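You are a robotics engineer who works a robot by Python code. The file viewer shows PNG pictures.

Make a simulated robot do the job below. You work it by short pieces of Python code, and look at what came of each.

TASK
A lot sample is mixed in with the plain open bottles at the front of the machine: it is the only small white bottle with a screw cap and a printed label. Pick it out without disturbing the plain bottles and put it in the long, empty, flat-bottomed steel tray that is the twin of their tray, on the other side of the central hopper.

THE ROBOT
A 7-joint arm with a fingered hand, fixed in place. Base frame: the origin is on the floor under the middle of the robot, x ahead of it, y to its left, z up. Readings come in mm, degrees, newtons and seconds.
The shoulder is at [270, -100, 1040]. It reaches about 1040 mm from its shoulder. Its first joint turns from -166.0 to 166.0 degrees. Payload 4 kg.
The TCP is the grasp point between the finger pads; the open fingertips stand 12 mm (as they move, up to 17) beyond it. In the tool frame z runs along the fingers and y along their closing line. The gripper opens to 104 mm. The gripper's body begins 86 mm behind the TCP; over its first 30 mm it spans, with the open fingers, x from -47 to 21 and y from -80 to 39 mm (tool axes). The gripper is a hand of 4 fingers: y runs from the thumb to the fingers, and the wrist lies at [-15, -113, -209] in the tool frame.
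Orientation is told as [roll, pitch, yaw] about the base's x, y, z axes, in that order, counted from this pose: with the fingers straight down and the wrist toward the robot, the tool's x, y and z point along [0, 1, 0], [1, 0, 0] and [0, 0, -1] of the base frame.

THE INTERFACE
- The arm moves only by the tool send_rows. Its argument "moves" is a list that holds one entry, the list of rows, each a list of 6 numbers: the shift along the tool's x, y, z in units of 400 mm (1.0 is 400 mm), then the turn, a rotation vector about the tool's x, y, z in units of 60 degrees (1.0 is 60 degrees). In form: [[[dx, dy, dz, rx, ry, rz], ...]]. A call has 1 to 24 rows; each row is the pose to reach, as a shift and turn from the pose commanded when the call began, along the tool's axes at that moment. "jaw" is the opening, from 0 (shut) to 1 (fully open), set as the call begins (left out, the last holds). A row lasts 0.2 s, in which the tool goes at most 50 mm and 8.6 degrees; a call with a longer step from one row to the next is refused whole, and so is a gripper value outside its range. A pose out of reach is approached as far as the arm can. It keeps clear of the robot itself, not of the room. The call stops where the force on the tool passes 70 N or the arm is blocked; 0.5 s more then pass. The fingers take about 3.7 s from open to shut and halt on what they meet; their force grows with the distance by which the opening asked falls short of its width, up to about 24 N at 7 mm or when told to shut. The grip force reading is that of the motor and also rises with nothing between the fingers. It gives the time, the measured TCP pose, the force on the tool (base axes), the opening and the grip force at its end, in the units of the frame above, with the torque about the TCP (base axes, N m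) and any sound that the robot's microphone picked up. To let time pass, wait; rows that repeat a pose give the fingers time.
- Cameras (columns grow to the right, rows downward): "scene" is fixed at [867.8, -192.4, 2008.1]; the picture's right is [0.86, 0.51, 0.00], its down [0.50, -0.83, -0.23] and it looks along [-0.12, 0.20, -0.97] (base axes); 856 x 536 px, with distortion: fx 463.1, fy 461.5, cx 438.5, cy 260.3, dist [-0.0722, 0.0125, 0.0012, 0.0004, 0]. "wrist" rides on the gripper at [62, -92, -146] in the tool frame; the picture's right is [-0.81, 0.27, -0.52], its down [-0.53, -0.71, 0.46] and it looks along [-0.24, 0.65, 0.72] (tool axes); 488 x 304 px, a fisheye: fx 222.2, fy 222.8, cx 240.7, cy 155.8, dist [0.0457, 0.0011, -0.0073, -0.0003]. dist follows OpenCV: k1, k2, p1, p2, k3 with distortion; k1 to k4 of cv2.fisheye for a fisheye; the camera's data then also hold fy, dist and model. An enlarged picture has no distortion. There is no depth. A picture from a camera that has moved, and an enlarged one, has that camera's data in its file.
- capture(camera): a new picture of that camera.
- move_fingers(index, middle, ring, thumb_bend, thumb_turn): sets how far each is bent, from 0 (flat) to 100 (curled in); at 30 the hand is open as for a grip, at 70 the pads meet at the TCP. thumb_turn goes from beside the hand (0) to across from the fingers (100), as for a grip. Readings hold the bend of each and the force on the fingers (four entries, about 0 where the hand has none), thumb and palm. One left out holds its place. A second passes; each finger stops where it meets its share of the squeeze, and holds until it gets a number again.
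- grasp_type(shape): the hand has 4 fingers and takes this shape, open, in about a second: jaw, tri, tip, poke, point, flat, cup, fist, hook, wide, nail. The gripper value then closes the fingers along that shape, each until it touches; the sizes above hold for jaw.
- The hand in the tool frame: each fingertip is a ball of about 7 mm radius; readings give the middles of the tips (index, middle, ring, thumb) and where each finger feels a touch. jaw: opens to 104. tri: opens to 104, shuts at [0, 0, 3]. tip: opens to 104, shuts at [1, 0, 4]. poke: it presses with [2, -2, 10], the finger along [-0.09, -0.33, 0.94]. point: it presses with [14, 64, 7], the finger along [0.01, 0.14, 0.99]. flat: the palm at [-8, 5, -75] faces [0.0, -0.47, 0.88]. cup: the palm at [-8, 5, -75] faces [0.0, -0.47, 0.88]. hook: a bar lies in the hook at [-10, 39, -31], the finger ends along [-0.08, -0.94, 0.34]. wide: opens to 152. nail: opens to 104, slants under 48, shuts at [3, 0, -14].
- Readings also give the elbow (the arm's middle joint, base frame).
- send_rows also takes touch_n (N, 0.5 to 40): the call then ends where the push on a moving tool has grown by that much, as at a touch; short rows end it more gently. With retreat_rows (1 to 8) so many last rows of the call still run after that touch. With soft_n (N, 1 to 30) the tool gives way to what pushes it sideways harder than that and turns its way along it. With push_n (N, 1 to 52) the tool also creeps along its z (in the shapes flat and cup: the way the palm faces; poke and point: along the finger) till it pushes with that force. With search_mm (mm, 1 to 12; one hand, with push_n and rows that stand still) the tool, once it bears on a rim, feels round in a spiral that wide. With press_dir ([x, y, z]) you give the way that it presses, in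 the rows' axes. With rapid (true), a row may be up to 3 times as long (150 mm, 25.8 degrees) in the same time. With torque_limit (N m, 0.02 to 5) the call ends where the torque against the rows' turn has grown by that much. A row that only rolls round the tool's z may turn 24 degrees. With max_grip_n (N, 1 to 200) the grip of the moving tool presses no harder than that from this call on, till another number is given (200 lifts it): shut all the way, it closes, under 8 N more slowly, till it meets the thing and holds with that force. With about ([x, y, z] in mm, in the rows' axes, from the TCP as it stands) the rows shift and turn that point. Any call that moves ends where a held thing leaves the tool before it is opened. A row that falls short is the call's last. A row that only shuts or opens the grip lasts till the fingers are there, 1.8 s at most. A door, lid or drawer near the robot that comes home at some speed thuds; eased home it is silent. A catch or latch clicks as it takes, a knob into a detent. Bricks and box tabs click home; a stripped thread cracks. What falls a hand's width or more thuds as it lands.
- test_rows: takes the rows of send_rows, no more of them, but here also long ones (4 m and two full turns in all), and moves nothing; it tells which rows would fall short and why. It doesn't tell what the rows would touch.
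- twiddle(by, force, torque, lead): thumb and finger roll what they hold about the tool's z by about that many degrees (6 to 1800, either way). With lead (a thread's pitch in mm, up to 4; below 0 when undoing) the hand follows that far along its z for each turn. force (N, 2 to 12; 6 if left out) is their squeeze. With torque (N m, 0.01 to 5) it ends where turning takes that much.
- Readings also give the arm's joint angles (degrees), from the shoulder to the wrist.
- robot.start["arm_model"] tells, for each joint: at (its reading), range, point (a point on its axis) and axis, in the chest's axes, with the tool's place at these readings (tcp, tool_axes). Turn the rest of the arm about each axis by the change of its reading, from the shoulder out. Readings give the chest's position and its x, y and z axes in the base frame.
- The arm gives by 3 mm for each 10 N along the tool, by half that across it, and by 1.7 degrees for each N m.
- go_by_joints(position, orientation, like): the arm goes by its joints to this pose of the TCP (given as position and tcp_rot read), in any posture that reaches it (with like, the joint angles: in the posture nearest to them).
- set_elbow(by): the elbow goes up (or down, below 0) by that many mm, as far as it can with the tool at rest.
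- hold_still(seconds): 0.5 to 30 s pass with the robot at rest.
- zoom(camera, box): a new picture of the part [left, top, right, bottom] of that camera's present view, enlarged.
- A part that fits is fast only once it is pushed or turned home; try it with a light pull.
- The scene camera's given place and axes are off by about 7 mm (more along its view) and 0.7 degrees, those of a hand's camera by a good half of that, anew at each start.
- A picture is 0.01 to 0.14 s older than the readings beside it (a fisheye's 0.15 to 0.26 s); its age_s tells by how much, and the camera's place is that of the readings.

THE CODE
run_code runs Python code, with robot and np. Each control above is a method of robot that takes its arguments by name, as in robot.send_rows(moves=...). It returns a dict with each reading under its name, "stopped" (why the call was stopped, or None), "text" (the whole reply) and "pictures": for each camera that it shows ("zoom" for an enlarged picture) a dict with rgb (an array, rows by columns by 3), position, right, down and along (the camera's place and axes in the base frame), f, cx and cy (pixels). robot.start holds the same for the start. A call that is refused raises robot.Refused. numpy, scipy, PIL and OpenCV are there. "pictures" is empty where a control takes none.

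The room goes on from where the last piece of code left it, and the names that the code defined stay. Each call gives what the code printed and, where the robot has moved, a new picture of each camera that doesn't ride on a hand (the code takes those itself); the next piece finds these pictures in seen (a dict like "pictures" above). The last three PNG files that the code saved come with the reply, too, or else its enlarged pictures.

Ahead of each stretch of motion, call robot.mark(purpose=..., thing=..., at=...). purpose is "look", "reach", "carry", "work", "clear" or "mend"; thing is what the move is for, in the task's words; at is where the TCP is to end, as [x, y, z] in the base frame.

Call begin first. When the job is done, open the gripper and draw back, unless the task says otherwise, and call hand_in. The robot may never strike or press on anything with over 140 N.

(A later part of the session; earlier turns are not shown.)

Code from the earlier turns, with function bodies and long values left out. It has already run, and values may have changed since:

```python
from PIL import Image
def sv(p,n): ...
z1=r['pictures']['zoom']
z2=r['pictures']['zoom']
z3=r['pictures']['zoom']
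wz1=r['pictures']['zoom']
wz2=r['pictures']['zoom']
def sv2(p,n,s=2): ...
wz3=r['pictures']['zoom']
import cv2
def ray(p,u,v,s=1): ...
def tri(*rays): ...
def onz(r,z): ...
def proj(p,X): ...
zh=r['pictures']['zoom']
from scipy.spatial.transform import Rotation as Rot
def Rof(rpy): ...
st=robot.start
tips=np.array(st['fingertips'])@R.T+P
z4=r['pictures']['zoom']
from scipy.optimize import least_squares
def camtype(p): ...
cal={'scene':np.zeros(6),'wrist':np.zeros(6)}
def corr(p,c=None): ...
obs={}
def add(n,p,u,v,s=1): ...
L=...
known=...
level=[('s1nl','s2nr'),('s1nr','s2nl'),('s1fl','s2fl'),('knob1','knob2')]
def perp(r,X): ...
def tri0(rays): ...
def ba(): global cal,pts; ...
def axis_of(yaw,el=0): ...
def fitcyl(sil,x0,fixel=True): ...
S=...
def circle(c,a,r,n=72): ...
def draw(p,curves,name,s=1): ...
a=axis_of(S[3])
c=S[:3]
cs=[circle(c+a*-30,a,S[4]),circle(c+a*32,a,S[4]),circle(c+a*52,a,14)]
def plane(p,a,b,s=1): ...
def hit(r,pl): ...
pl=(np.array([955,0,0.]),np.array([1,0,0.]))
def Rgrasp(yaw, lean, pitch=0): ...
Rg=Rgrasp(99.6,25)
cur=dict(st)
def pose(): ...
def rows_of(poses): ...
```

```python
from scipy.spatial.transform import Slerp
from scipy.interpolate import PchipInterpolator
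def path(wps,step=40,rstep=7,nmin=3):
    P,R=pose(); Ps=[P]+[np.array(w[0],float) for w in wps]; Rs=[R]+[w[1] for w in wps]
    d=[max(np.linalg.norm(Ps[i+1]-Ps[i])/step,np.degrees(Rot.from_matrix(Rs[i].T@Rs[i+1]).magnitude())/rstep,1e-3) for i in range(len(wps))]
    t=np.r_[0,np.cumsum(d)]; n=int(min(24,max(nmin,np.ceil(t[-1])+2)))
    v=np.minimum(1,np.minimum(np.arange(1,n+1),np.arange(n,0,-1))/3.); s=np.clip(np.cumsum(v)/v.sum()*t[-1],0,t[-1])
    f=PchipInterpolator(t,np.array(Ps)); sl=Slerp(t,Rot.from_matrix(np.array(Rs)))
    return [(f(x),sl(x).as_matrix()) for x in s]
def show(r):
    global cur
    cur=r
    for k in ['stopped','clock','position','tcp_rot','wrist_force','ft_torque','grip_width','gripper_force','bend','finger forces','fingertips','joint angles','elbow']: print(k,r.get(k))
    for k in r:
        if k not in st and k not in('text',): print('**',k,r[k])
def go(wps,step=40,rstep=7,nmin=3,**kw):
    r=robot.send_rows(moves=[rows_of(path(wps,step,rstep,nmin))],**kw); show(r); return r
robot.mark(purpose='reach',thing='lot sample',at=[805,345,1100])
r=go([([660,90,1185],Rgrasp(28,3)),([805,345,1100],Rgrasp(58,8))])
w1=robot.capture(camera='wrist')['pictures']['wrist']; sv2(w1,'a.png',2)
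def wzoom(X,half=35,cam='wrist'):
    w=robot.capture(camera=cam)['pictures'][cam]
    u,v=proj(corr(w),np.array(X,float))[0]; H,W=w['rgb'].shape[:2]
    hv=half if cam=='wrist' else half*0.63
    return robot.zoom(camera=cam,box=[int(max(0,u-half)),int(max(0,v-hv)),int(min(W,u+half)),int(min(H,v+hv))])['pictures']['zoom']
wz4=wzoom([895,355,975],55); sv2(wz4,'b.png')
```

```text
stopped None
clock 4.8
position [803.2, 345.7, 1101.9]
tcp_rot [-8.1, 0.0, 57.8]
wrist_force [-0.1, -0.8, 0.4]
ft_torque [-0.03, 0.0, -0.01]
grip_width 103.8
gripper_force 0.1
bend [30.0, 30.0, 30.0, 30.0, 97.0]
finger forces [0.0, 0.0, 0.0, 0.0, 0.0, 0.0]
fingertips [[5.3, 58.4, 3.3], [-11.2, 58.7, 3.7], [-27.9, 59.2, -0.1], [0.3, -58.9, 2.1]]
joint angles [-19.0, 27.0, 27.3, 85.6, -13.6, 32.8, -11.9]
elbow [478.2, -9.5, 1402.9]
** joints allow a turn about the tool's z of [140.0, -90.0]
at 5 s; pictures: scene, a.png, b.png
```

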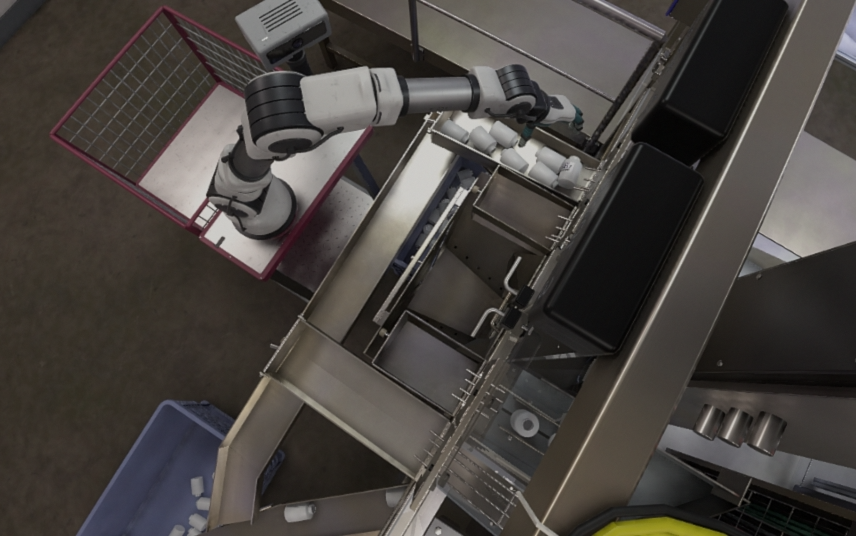

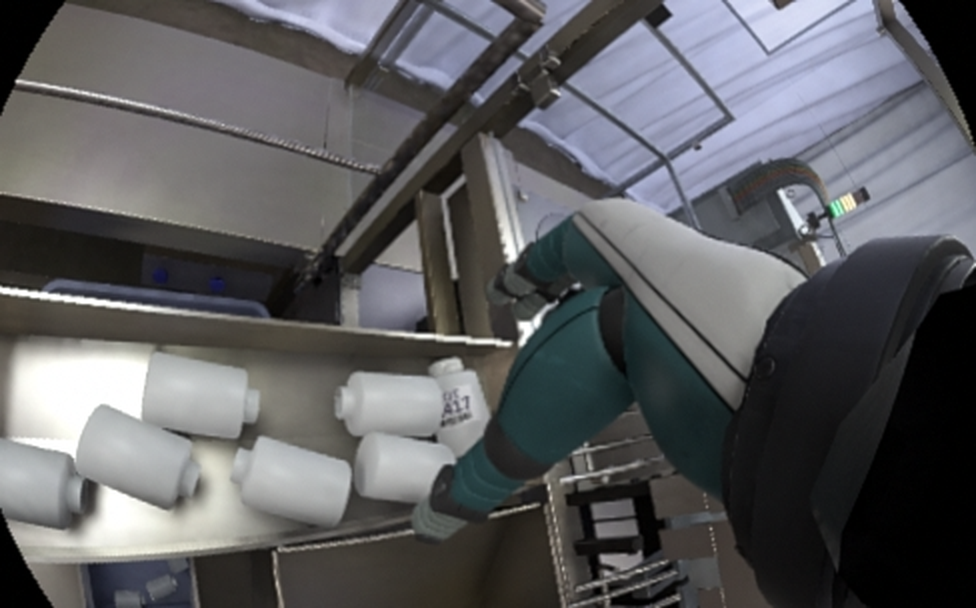

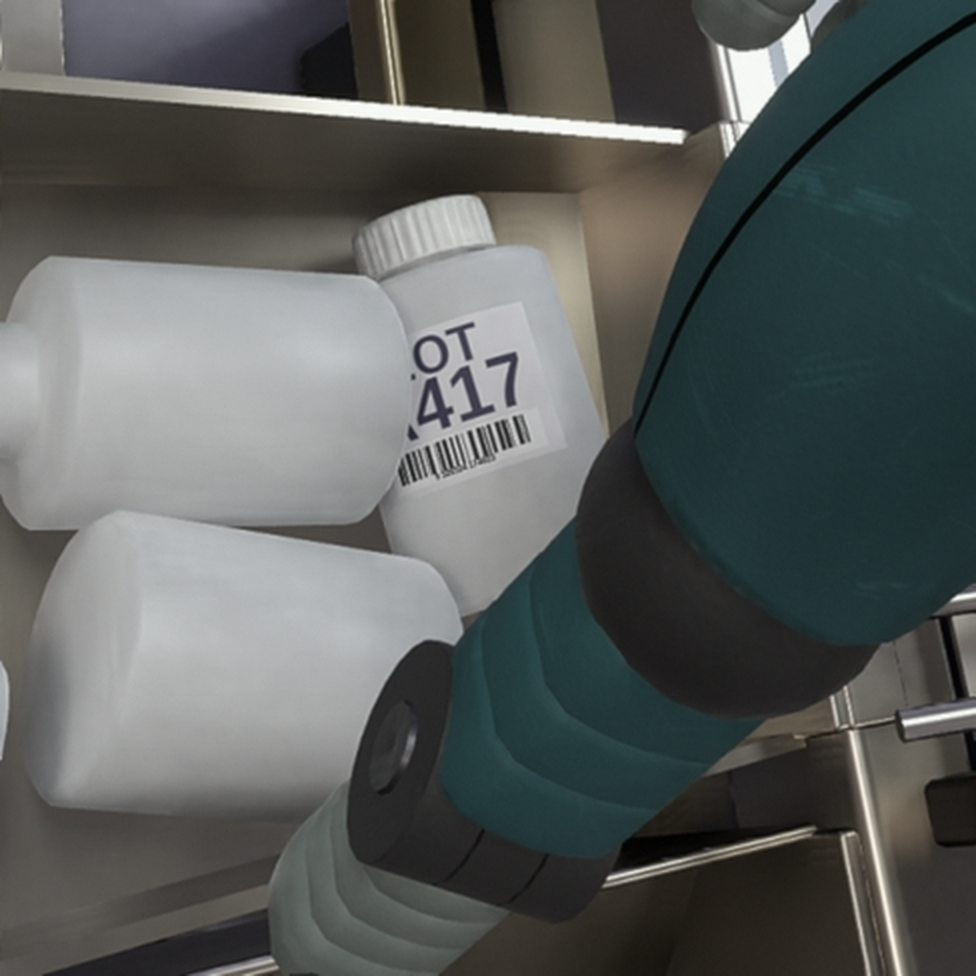

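```python
add('l7',wz4,518,352,2);add('lc',wz4,521,302,2);add('bc',wz4,522,415,2);add('s1fl',wz4,815,830,2)
ba()
S=fitcyl([(z4,503,222,1),(z4,470,315,1),(z4,436,410,1),(z4,240,335,1),(z4,256,290,1),(z4,305,170,1),(wz2,500,379,2),(wz2,580,427,2),(wz2,655,470,2),(wz4,551,270,2),(wz4,600,425,2),(wz4,385,525,2)],np.array([896.3,350.2,963,100,24,0.]))
a=axis_of(S[3]);c=S[:3]
cs=[circle(c+a*-29,a,S[4]-2),circle(c+a*29,a,S[4]),circle(c+a*43,a,13),circle(c+a*33,a,13.5)]
draw(z4,cs,'a.png');draw(wz4,cs,'b.png',2)
pl=plane(wz4,(0,88),(680,141),2); print('rim inner',hit(ray(corr(z4),405,3),pl),hit(ray(corr(z4),712,167),pl))
pl=plane(wz4,(0,72),(680,129),2); print('rim outer',hit(ray(corr(z4),433,0),pl),hit(ray(corr(z4),720,155),pl))
pl=plane(wz4,(20,183),(575,193),2); print('floor edge',hit(ray(corr(z4),505,172),pl),hit(ray(corr(z4),640,232),pl),hit(ray(corr(z1),215,130),pl),hit(ray(corr(z1),480,268),pl))
wz5=wzoom([890,395,975],25); draw(wz5,cs,'c.png',2)
```

```text
{'scene': array([-8.89,  8.51, -2.98, -0.05,  0.06, -0.66]), 'wrist': array([ 2.99,  0.8 , -4.07, -0.04, -0.19, -0.09])}
s1nl [743.5 280.5 982.3] [0.0, 0.0]
s1nr [743.  157.3 982.7] [0.6, 0.6]
s1fl [951.1 281.6 981.2] [0.8, 0.1, 0.9]
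rod1 [ 921.4  353.7 1033.6] [0.2, 0.2]
rod2 [ 932.3  336.2 1016.7] [0.2, 0.2]
t1fl [948.2 418.1 981.7] [0.2, 0.2]
t1nr [553.1 273.2 984.3] [0.4, 0.4]
l7 [893.  371.1 984.1] [0.4, 0.5, 0.5]
lc [895.5 381.1 984. ] [0.2, 0.2, 0.2]
bc [892.4 359.6 983.5] [0.5, 0.2, 0.5]
knob1 [716.3 218.5 916.8] [0.1, 0.1]
s2nl [ 742.6 -135.2  982. ] [0.0, 0.0]
s2nr [ 740.8 -269.9  983.3] [0.3, 0.3]
s2fl [ 948.7 -135.8  979.2] [0.8, 0.8]
knob2 [ 715.2 -202.2  918.1] [0.0, 0.0]
t2h [ 509.5 -365.   921.9] [0.8, 0.8]
t2nr [ 551.4 -412.4  987.6] [0.3, 0.3]
[1.8, 0.7, 1.2, 0.7, 0.4, 1.8]
[900.7 351.  962.3  99.9  22.3  -0. ] [ 0.1  0.1 -0.   0.3  0.4 -0.7 -0.4 -0.2  0.8 -0.5  0.2 -0.1 -0.  -0.1]
rim inner [873.5 419.5 974.8] [949.  421.9 972.1]
rim outer [878.4 420.5 979.6] [949.  423.5 975.1]
floor edge [912.9 421.5 929.9] [945.3 420.6 936.6] [556.8 414.2 906.7] [784.9 429.2 890.2]
at 5 s; pictures: a.png, b.png, c.png
```

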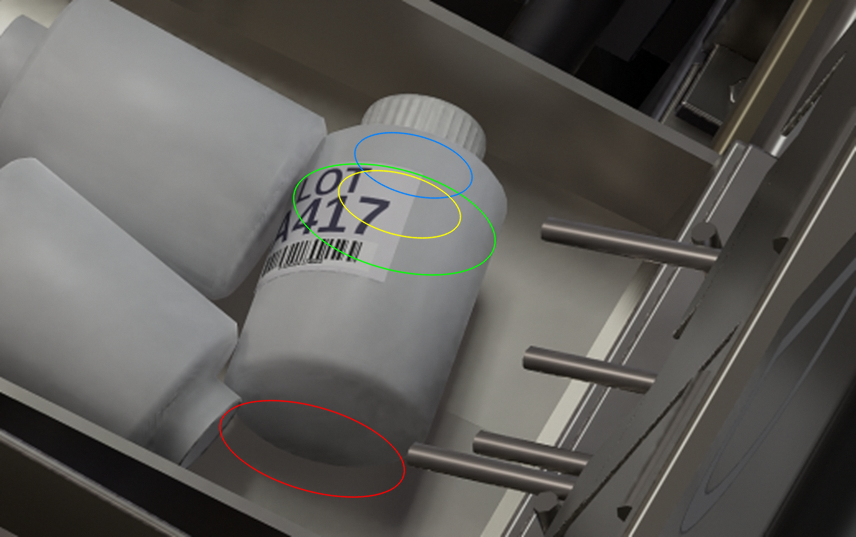

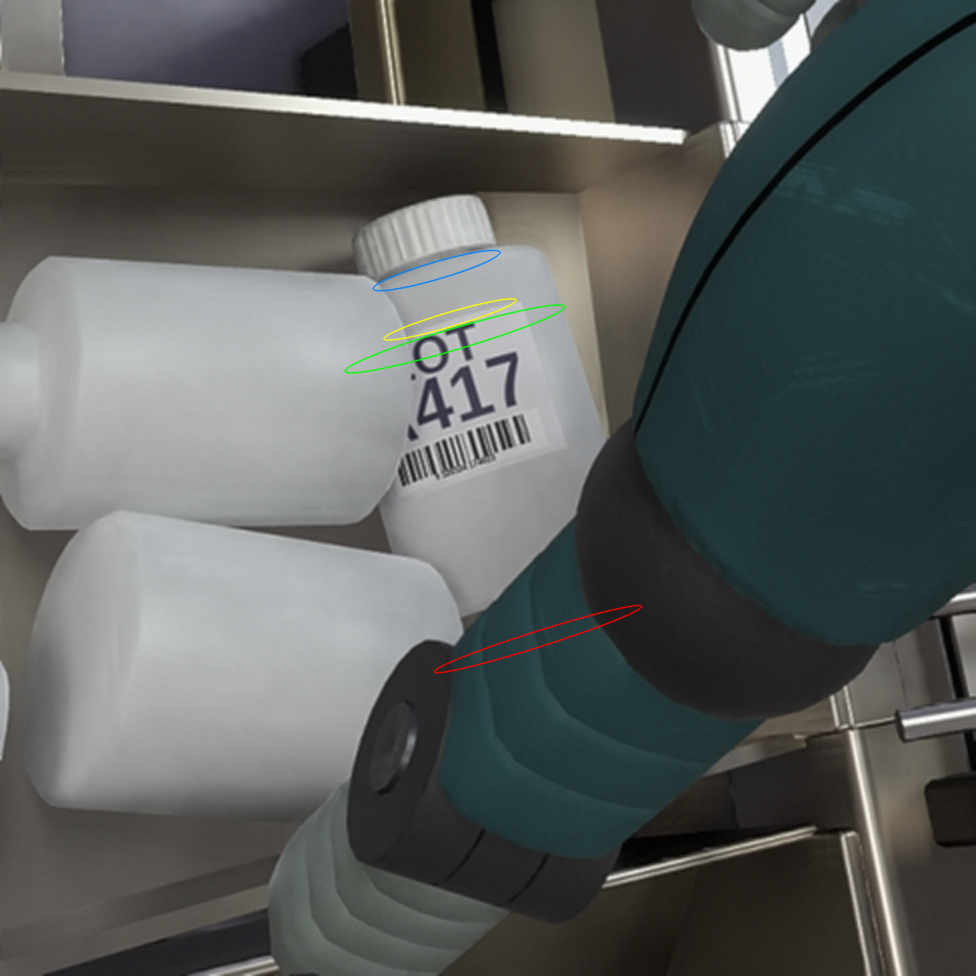

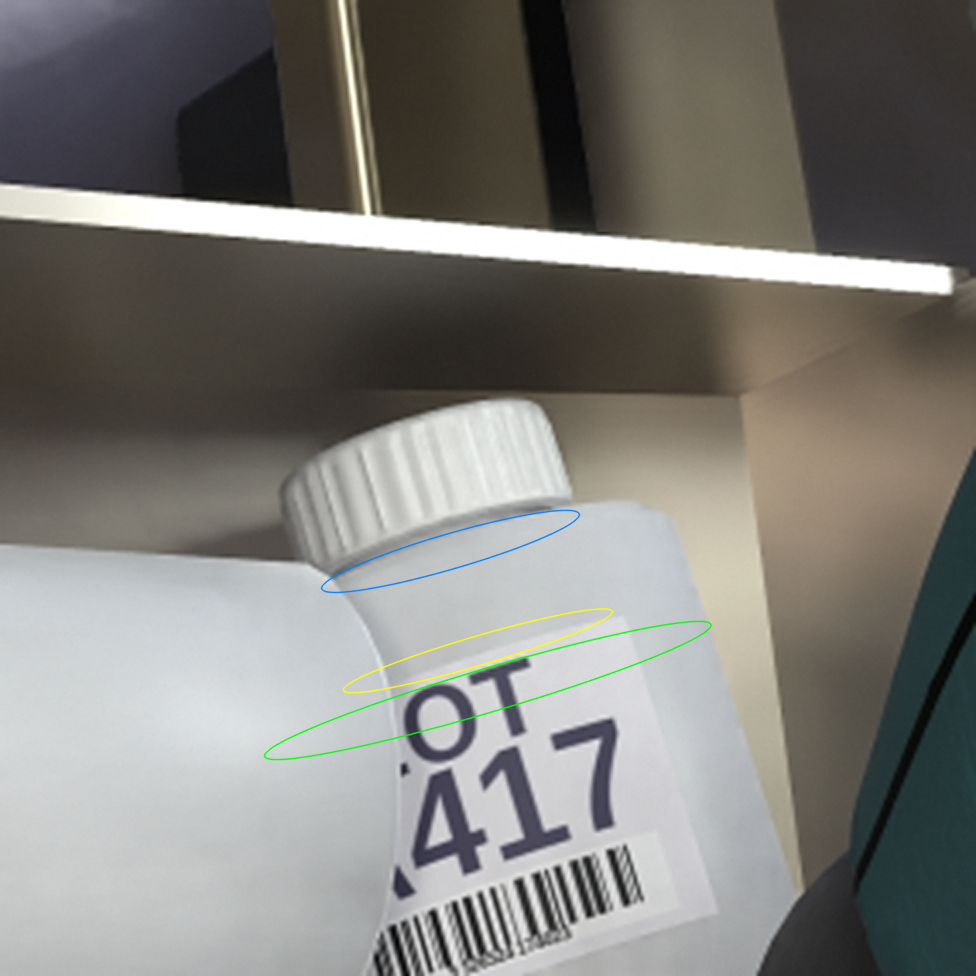

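```python
P,R=pose(); tips1=np.array(cur['fingertips'])@R.T+P
zh2=robot.zoom(camera='scene',box=[490,85,630,175])['pictures']['zoom']
draw(zh2,[[t] for t in tips1],'a.png',2)
wz6=robot.zoom(camera='wrist',box=[60,130,300,304])['pictures']['zoom']
draw(wz6,[[pts[k]] for k in ['s1nl','s1fl','t1fl','rod1','rod2']]+[[t] for t in tips1],'b.png',2)
wz7=robot.zoom(camera='wrist',box=[250,200,370,304])['pictures']['zoom']
draw(wz7,[[pts[k]] for k in ['s1nl','s1fl','t1fl','rod1','rod2']],'c.png',2)
print(wz4['position'],R.T@(wz4['position']-P))
```

```text
[ 683.3  311.4 1237.8] [  63.20258576  -92.9162911  -146.26450698]
at 5 s; pictures: a.png, b.png, c.png
```

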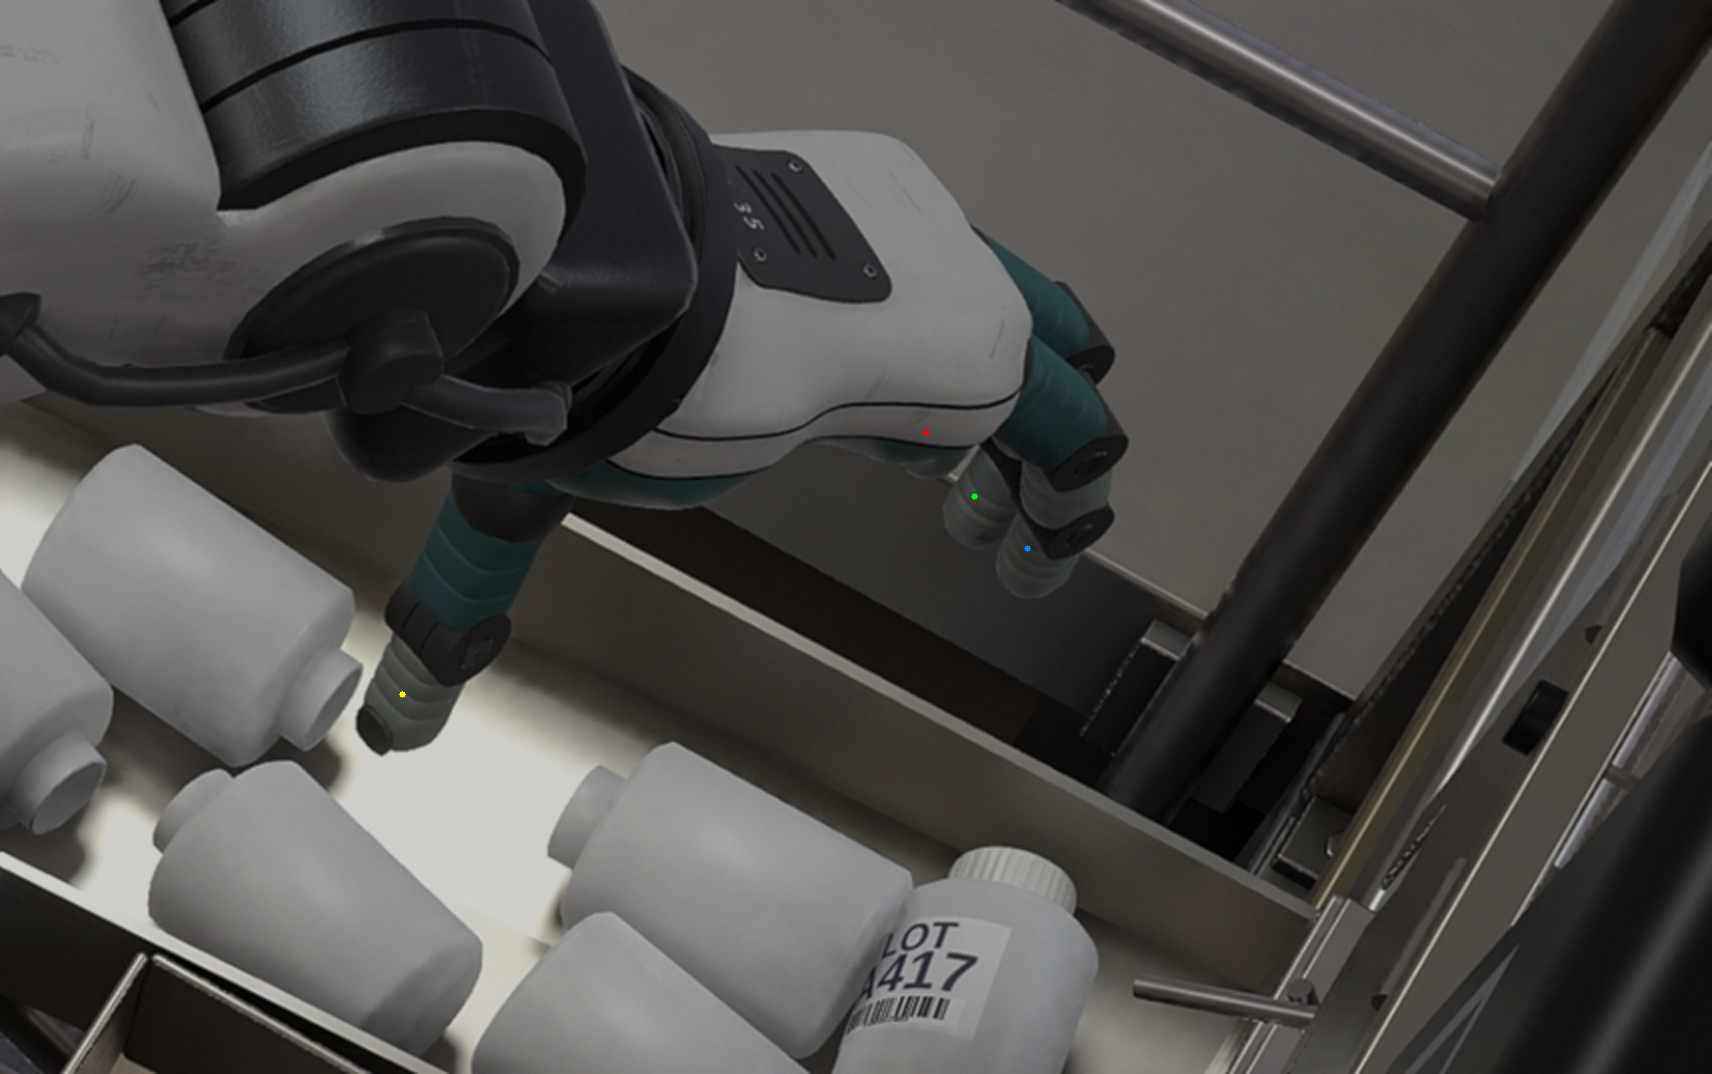

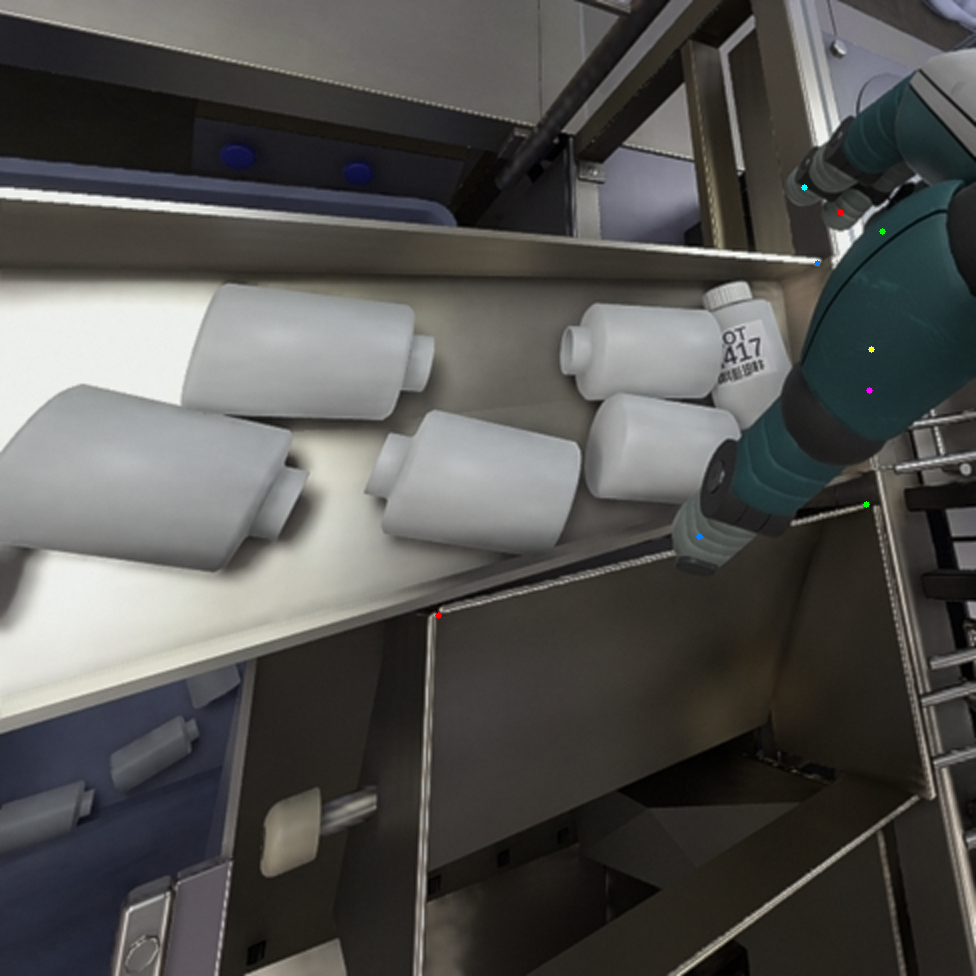

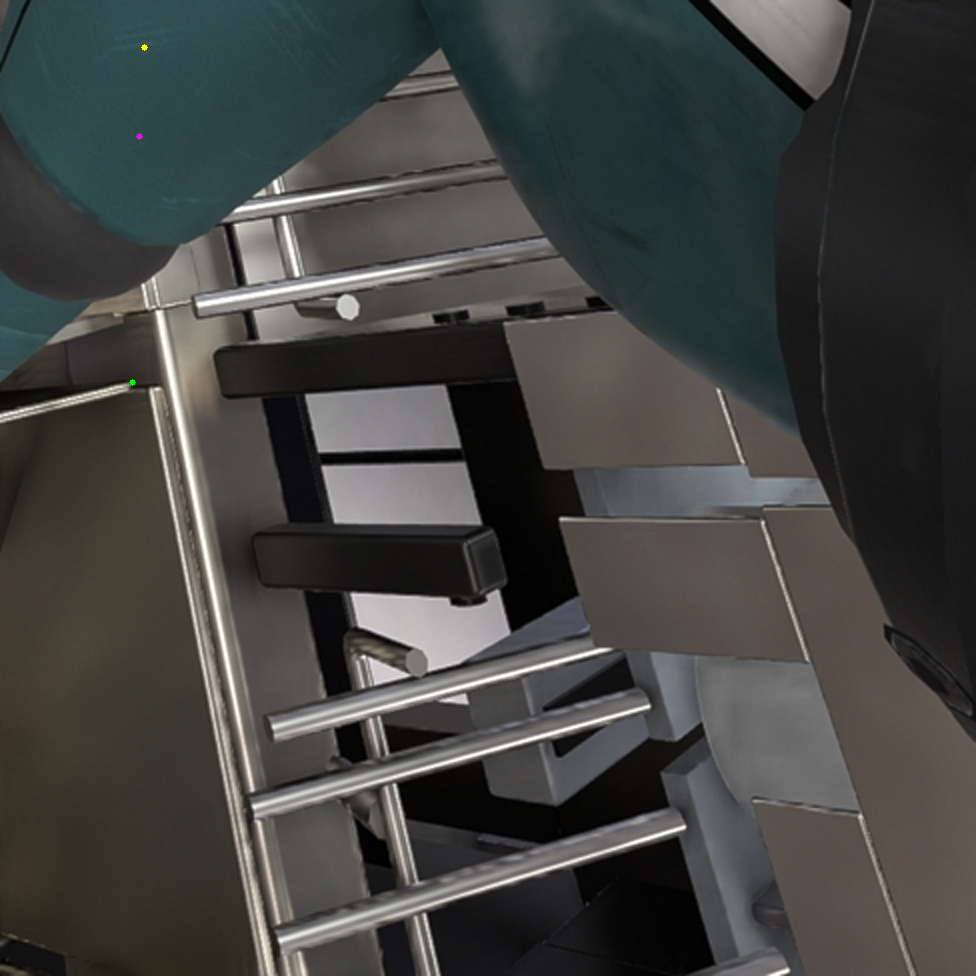

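```python
h=lambda u:(u+.5)/2-.5
known+= [(zh2,h(404),h(713),tips1[3],1.),(zh2,h(977),h(514),tips1[1],1.),(zh2,h(1031),h(565),tips1[2],1.)]
add('s1nl',wz6,434,613,2);add('knob1',wz6,291,833,2);add('s1fr',wz6,928,795,2);add('s1fr',wz1,827,752,2)
add('rod4',wz7,196,307,2);add('rod4',z3,452,406);add('rod4',wz2,735,411,2)
add('t1fl',wz5,952,285,2)
add('flapA',wz7,543,468,2);add('flapA',wz1,743,573,2);add('flapB',wz7,595,646,2);add('flapB',wz1,774,599,2)
obs['s1fl']=[o for o in obs['s1fl'] if o[0] is not wz2]
ba()
def fitS():
    global S,a,c
    S=fitcyl([(z4,503,222,1),(z4,470,315,1),(z4,436,410,1),(z4,240,335,1),(z4,256,290,1),(z4,305,170,1),(wz2,500,379,2),(wz2,580,427,2),(wz2,655,470,2),(wz4,551,270,2),(wz4,600,425,2),(wz4,385,525,2)],np.array([898,360,963,100,24,0.]))
    a=axis_of(S[3]);c=S[:3]
fitS()
cs=[circle(c+a*-29,a,S[4]-2),circle(c+a*29,a,S[4]),circle(c+a*46,a,13),circle(c+a*35,a,13.5)]
draw(z4,cs,'a.png');draw(wz4,cs,'b.png',2)
pl=plane(wz4,(0,88),(680,141),2); print('rim inner',hit(ray(corr(z4),405,3),pl),hit(ray(corr(z4),712,167),pl),hit(ray(corr(wz2),300,340,2),pl),hit(ray(corr(wz2),518,316,2),pl))
pl=plane(wz4,(20,183),(575,193),2); print('floor edge',hit(ray(corr(z4),505,172),pl),hit(ray(corr(z4),640,232),pl),hit(ray(corr(wz2),95,535,2),pl),hit(ray(corr(wz2),268,487,2),pl))
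print(tri(ray(corr(wz5),741,395,2),ray(corr(z4),665,248)))
```

```text
{'scene': array([-8.19,  6.28, -3.45, -0.07,  0.02, -0.86]), 'wrist': array([ 3.23,  0.38, -5.42,  0.1 , -0.23, -0.15])}
s1nl [741.8 281.5 984.6] [0.1, 0.4, 0.5]
s1nr [741.9 158.2 985.2] [0.6, 0.6]
s1fl [949.1 282.8 983.8] [1.1, 1.1]
rod1 [ 919.3  354.6 1036.4] [0.1, 0.1]
rod2 [ 930.3  337.1 1019.6] [0.1, 0.1]
t1fl [945.8 418.5 985.2] [0.4, 0.3, 0.2]
t1nr [551.9 273.2 986.9] [0.4, 0.4]
l7 [890.8 371.6 987.2] [0.4, 0.5, 0.2]
lc [893.2 381.5 987.1] [0.3, 0.2, 0.2]
bc [890.3 360.1 986.6] [0.2, 0.2, 0.3]
knob1 [715.3 219.9 918.4] [0.6, 0.4, 0.5]
s2nl [ 742.3 -133.8  984.1] [0.1, 0.1]
s2nr [ 741.  -268.4  985.2] [0.4, 0.4]
s2fl [ 948.2 -133.9  981.6] [0.6, 0.6]
knob2 [ 715.2 -200.8  920.1] [0.0, 0.0]
t2h [ 510.2 -364.2  923.2] [0.8, 0.8]
t2nr [ 552.1 -411.5  988.9] [0.3, 0.3]
s1fr [949.7 159.  986.5] [1.0, 1.0]
rod4 [ 917.9  300.2 1032.4] [3.5, 1.5, 4.4]
flapA [ 946.5  262.1 1089.9] [1.6, 1.6]
flapB [ 948.2  232.7 1088.7] [1.1, 1.1]
[2.5, 1.8, 1.6, 1.2, 1.3, 1.6, 0.9, 0.4, 0.3]
[897.2 359.9 965.3 100.1  22.3  -0. ] [ 0.1  0.1 -0.   0.3  0.4 -0.7 -0.3 -0.1  0.8 -0.6  0.  -0.1  0.  -0.1]
rim inner [871.2 418.  981.3] [946.3 420.3 979.1] [853.8 416.6 984. ] [944.8 418.6 983.4]
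floor edge [910.4 420.7 935.6] [942.7 419.9 942.5] [765.7 415.  933.3] [827.1 416.2 938. ]
(array([949.2, 418.4, 945.4]), [0.7, 0.7])
at 5 s; pictures: a.png, b.png
```

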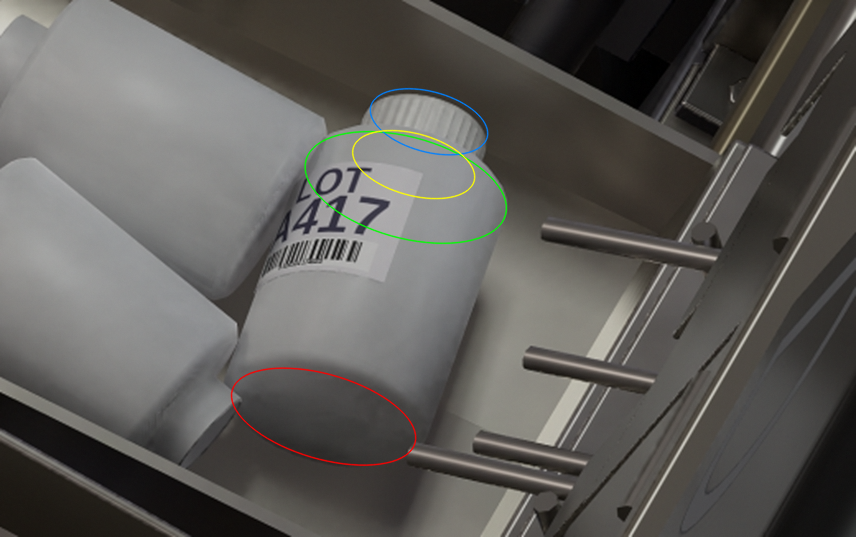

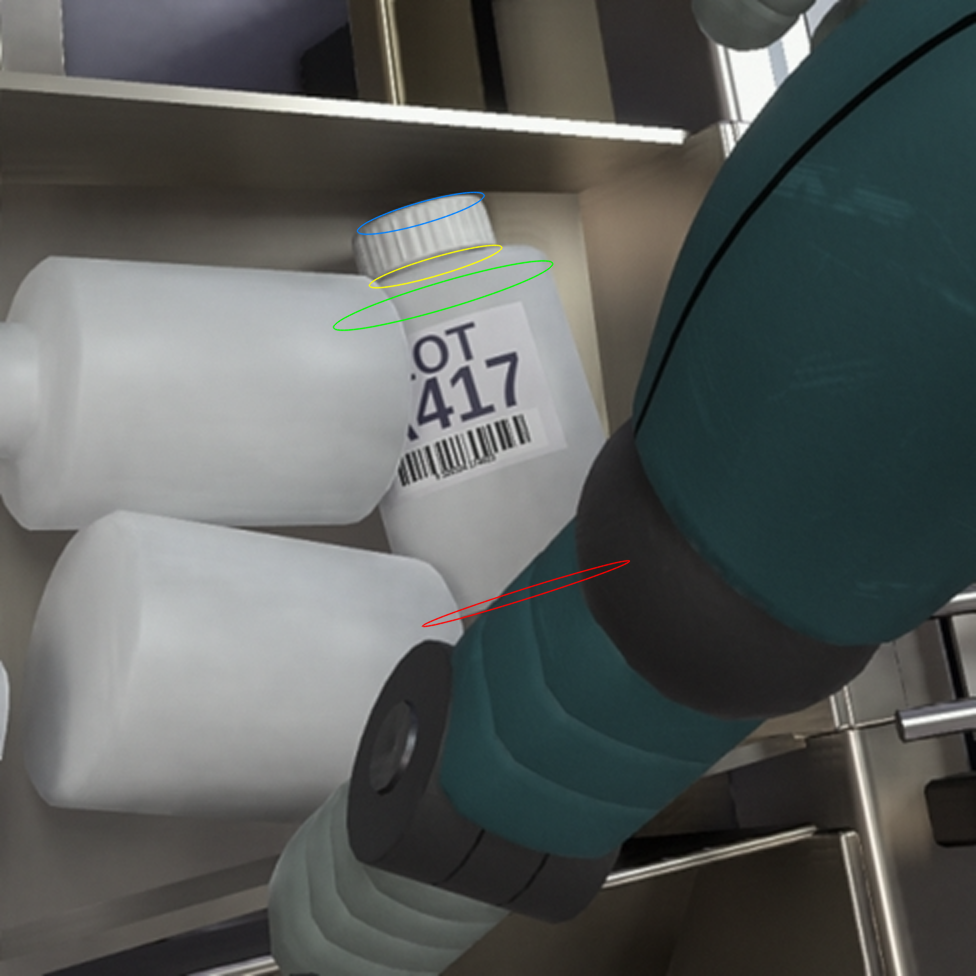

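```python
obs['rod4']=obs['rod4'][:2]
import io,contextlib
with contextlib.redirect_stdout(io.StringIO()): ba()
print(cal,{k:pts[k].round(1) for k in ['rod1','rod2','rod4','t1fl','l7']}); fitS()
pl=plane(z3,(0,266),(487,506)); print('right rim inner',[hit(ray(corr(wz6),u,v,2),pl) for u,v in [(0,712),(400,606),(660,533)]],hit(ray(corr(wz4),760,735,2),pl),[hit(ray(corr(wz2),u,v,2),pl) for u,v in [(0,808),(665,568),(808,521)]])
robot.mark(purpose='reach',thing='lot sample',at=[860,362,1025])
r=robot.grasp_type(shape='tip'); show(r)
zh3=robot.zoom(camera='scene',box=[490,85,630,175])['pictures']['zoom']
P,R=pose(); t_=np.array(cur['fingertips'])@R.T+P
draw(zh3,[[t] for t in t_]+[circle(P+R@[2,y,5],R[:,1],22.3) for y in (-37,0,21)],'a.png',2)
wz8=robot.zoom(camera='wrist',box=[180,90,380,290])['pictures']['zoom']
draw(wz8,[[t] for t in t_]+[circle(P+R@[2,y,5],R[:,1],22.3) for y in (-37,0,21)],'b.png',2)
```

```text
{'scene': array([-6.20687159,  6.34916573, -4.50485573, -0.07611409, -0.09389075,
       -0.86252144]), 'wrist': array([ 2.72158018,  0.47818667, -6.48717835,  0.10293764, -0.12841624,
       -0.1845799 ])} {'rod1': array([ 919.3,  354.7, 1036.3]), 'rod2': array([ 930.2,  337.2, 1019.5]), 'rod4': array([ 919.1,  298. , 1035.5]), 't1fl': array([945.6, 418.3, 985.3]), 'l7': array([890.6, 371.4, 987.3])}
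[897.1 359.8 965.3 100.1  22.3  -0. ] [ 0.1  0.1 -0.   0.4  0.4 -0.7 -0.5 -0.2  0.7 -0.4  0.2 -0.1  0.  -0.1]
right rim inner [array([648.8, 282.8, 981.8]), array([730.7, 285.7, 986.1]), array([823. , 290.2, 988.4])] [938.5 299.4 983.8] [array([627.7, 281. , 982.9]), array([865.3, 293.9, 986.1]), array([950.3, 300.4, 983.3])]
stopped None
clock 5.7
position [803.3, 345.6, 1101.8]
tcp_rot [-8.1, 0.0, 57.8]
wrist_force [1.0, -0.2, 0.5]
ft_torque [0.02, -0.01, -0.01]
grip_width 99.1
gripper_force 0.0
bend [31.0, 92.0, 93.0, 30.0, 97.0]
finger forces [0.0, 0.0, 0.0, 0.0, 0.1, 0.0]
fingertips [[-0.3, 57.5, 2.6], [-8.4, -2.9, -45.8], [-25.3, -6.2, -51.5], [0.3, -58.9, 2.1]]
joint angles [-19.0, 27.0, 27.3, 85.6, -13.6, 32.8, -11.9]
elbow [478.2, -9.5, 1402.9]
at 6 s; pictures: scene, a.png, b.png
```

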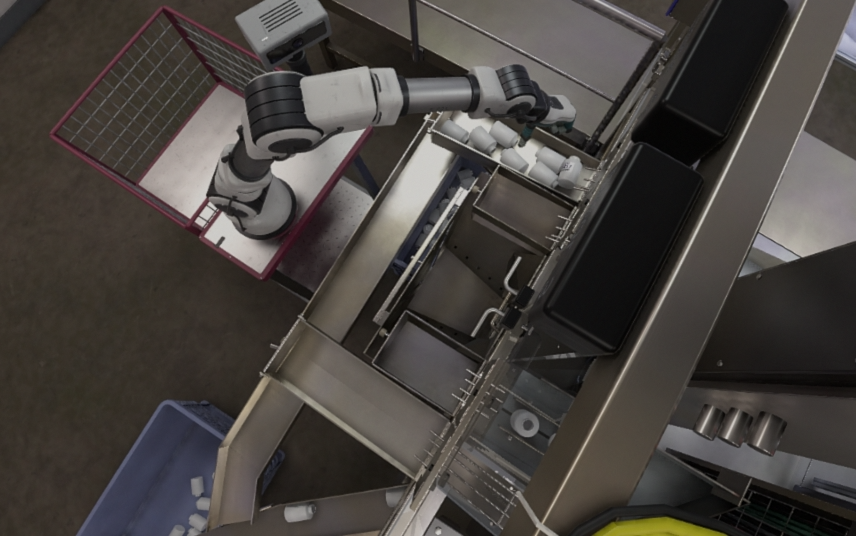

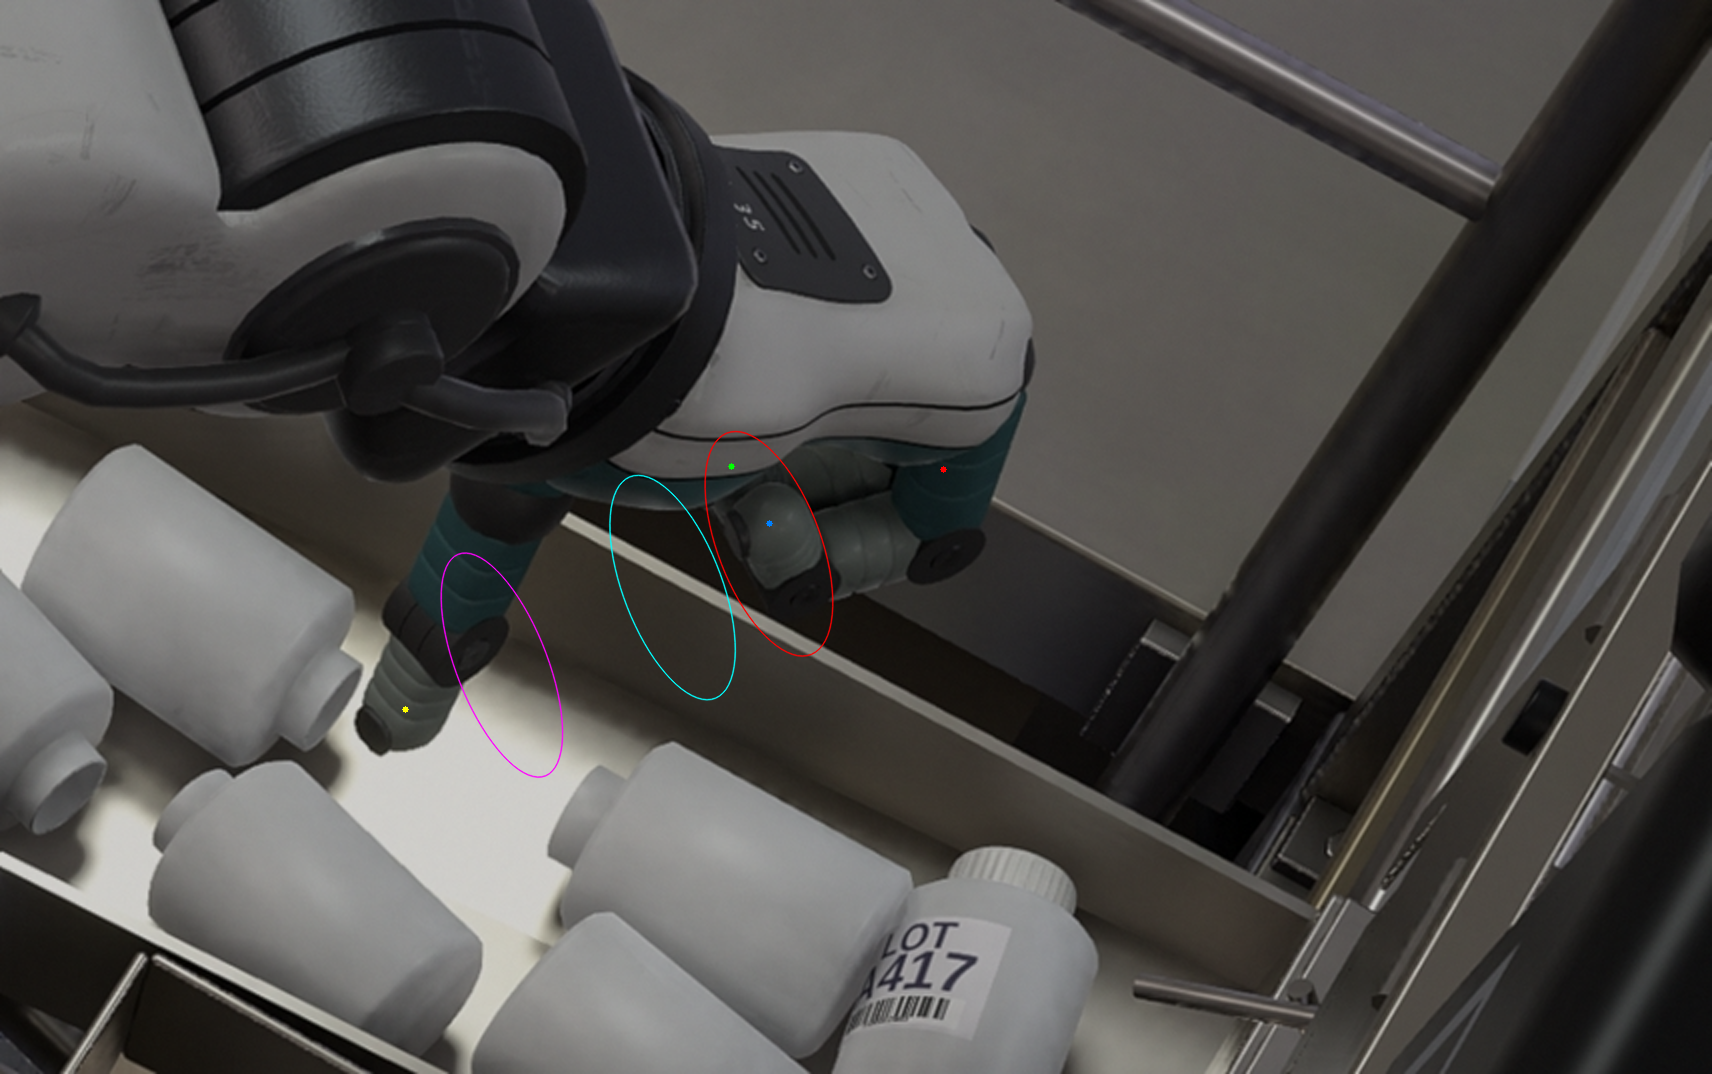

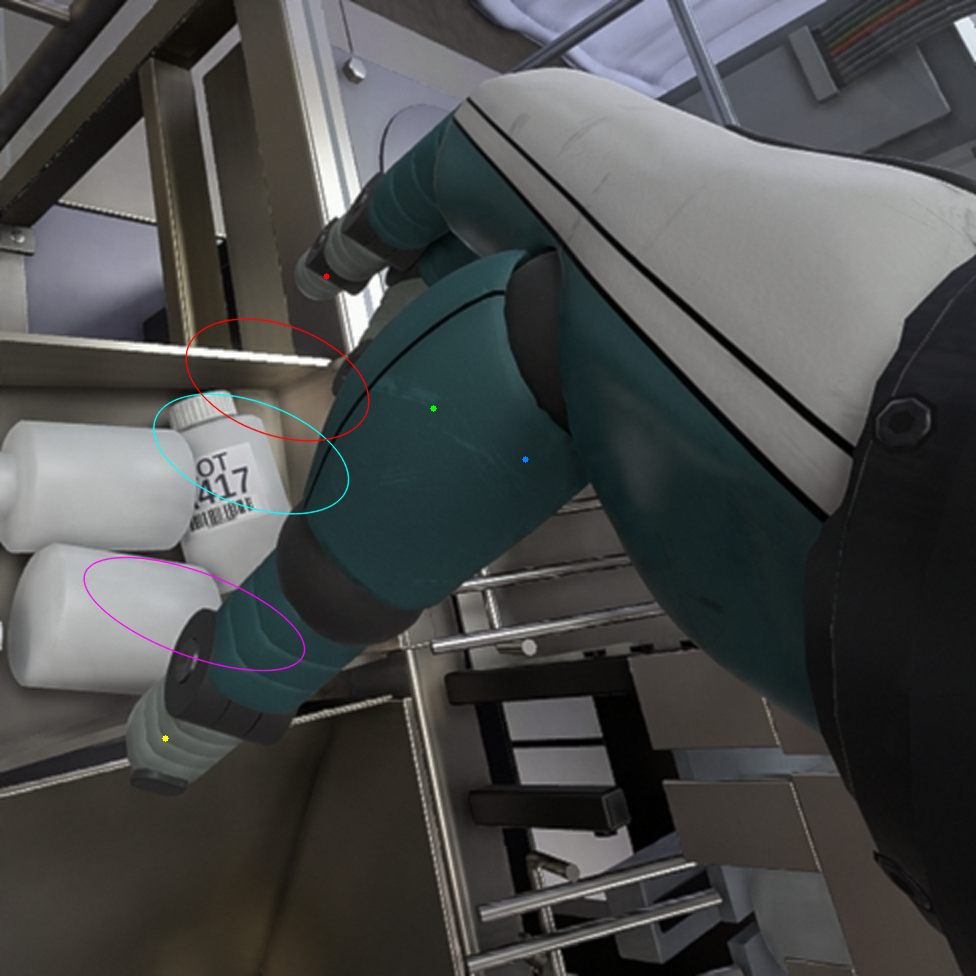

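```python
Rg=Rgrasp(100,32)
robot.mark(purpose='reach',thing='lot sample',at=[873,360,1014])
r=go([([873,360,1014],Rg)],step=14,rstep=6,jaw=0.79)
def tipsB():
    P,R=pose(); return np.array(cur['fingertips'])@R.T+P
def ball(p,X,r=7):
    d=X-corr(p)['position']; return circle(X,d/np.linalg.norm(d),r)
def bot(c,a): return [circle(c+a*-29.5,a,20.3),circle(c+a*29,a,22.3),circle(c+a*45.3,a,13),circle(c+a*35,a,13.5)]
T=tipsB(); print(T.round(1))
wz9=wzoom([890,360,985],75); draw(wz9,bot(c,a)+[ball(wz9,T[0]),ball(wz9,T[3])]+[[[850,416.6,985],[945,418.3,985]],[[850,293,985],[945,300,985]]]+[[pts[k]] for k in ['l7','lc','bc','rod1','rod2','rod4']],'a.png',2)
zh4=robot.zoom(camera='scene',box=[520,130,620,205])['pictures']['zoom']
draw(zh4,bot(c,a)+[ball(zh4,T[0]),ball(zh4,T[3])],'b.png',2)
```

```text
stopped None
clock 8.3
position [873.9, 361.4, 1015.3]
tcp_rot [-32.0, 0.0, 100.0]
wrist_force [0.2, 0.1, 0.3]
ft_torque [-0.01, -0.01, 0.02]
grip_width 81.4
gripper_force 0.0
bend [38.0, 93.0, 95.0, 39.0, 99.0]
finger forces [0.0, 0.0, 0.0, 0.0, 0.0, 0.1]
fingertips [[0.7, 47.7, 4.0], [-9.5, -3.6, -47.6], [-25.0, -7.1, -55.4], [0.8, -49.1, 3.3]]
joint angles [-1.2, 45.3, 51.2, 85.8, -24.6, 20.1, -62.0]
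elbow [586.2, -63.2, 1319.0]
** joints allow a turn about the tool's z of [360.0, -130.0]
[[ 867.1  408.6 1011.5]
 [ 857.6  354.9 1060.7]
 [ 867.1  353.  1075.5]
 [ 883.5  313.2 1012.1]]
at 8 s; pictures: scene, a.png, b.png
```

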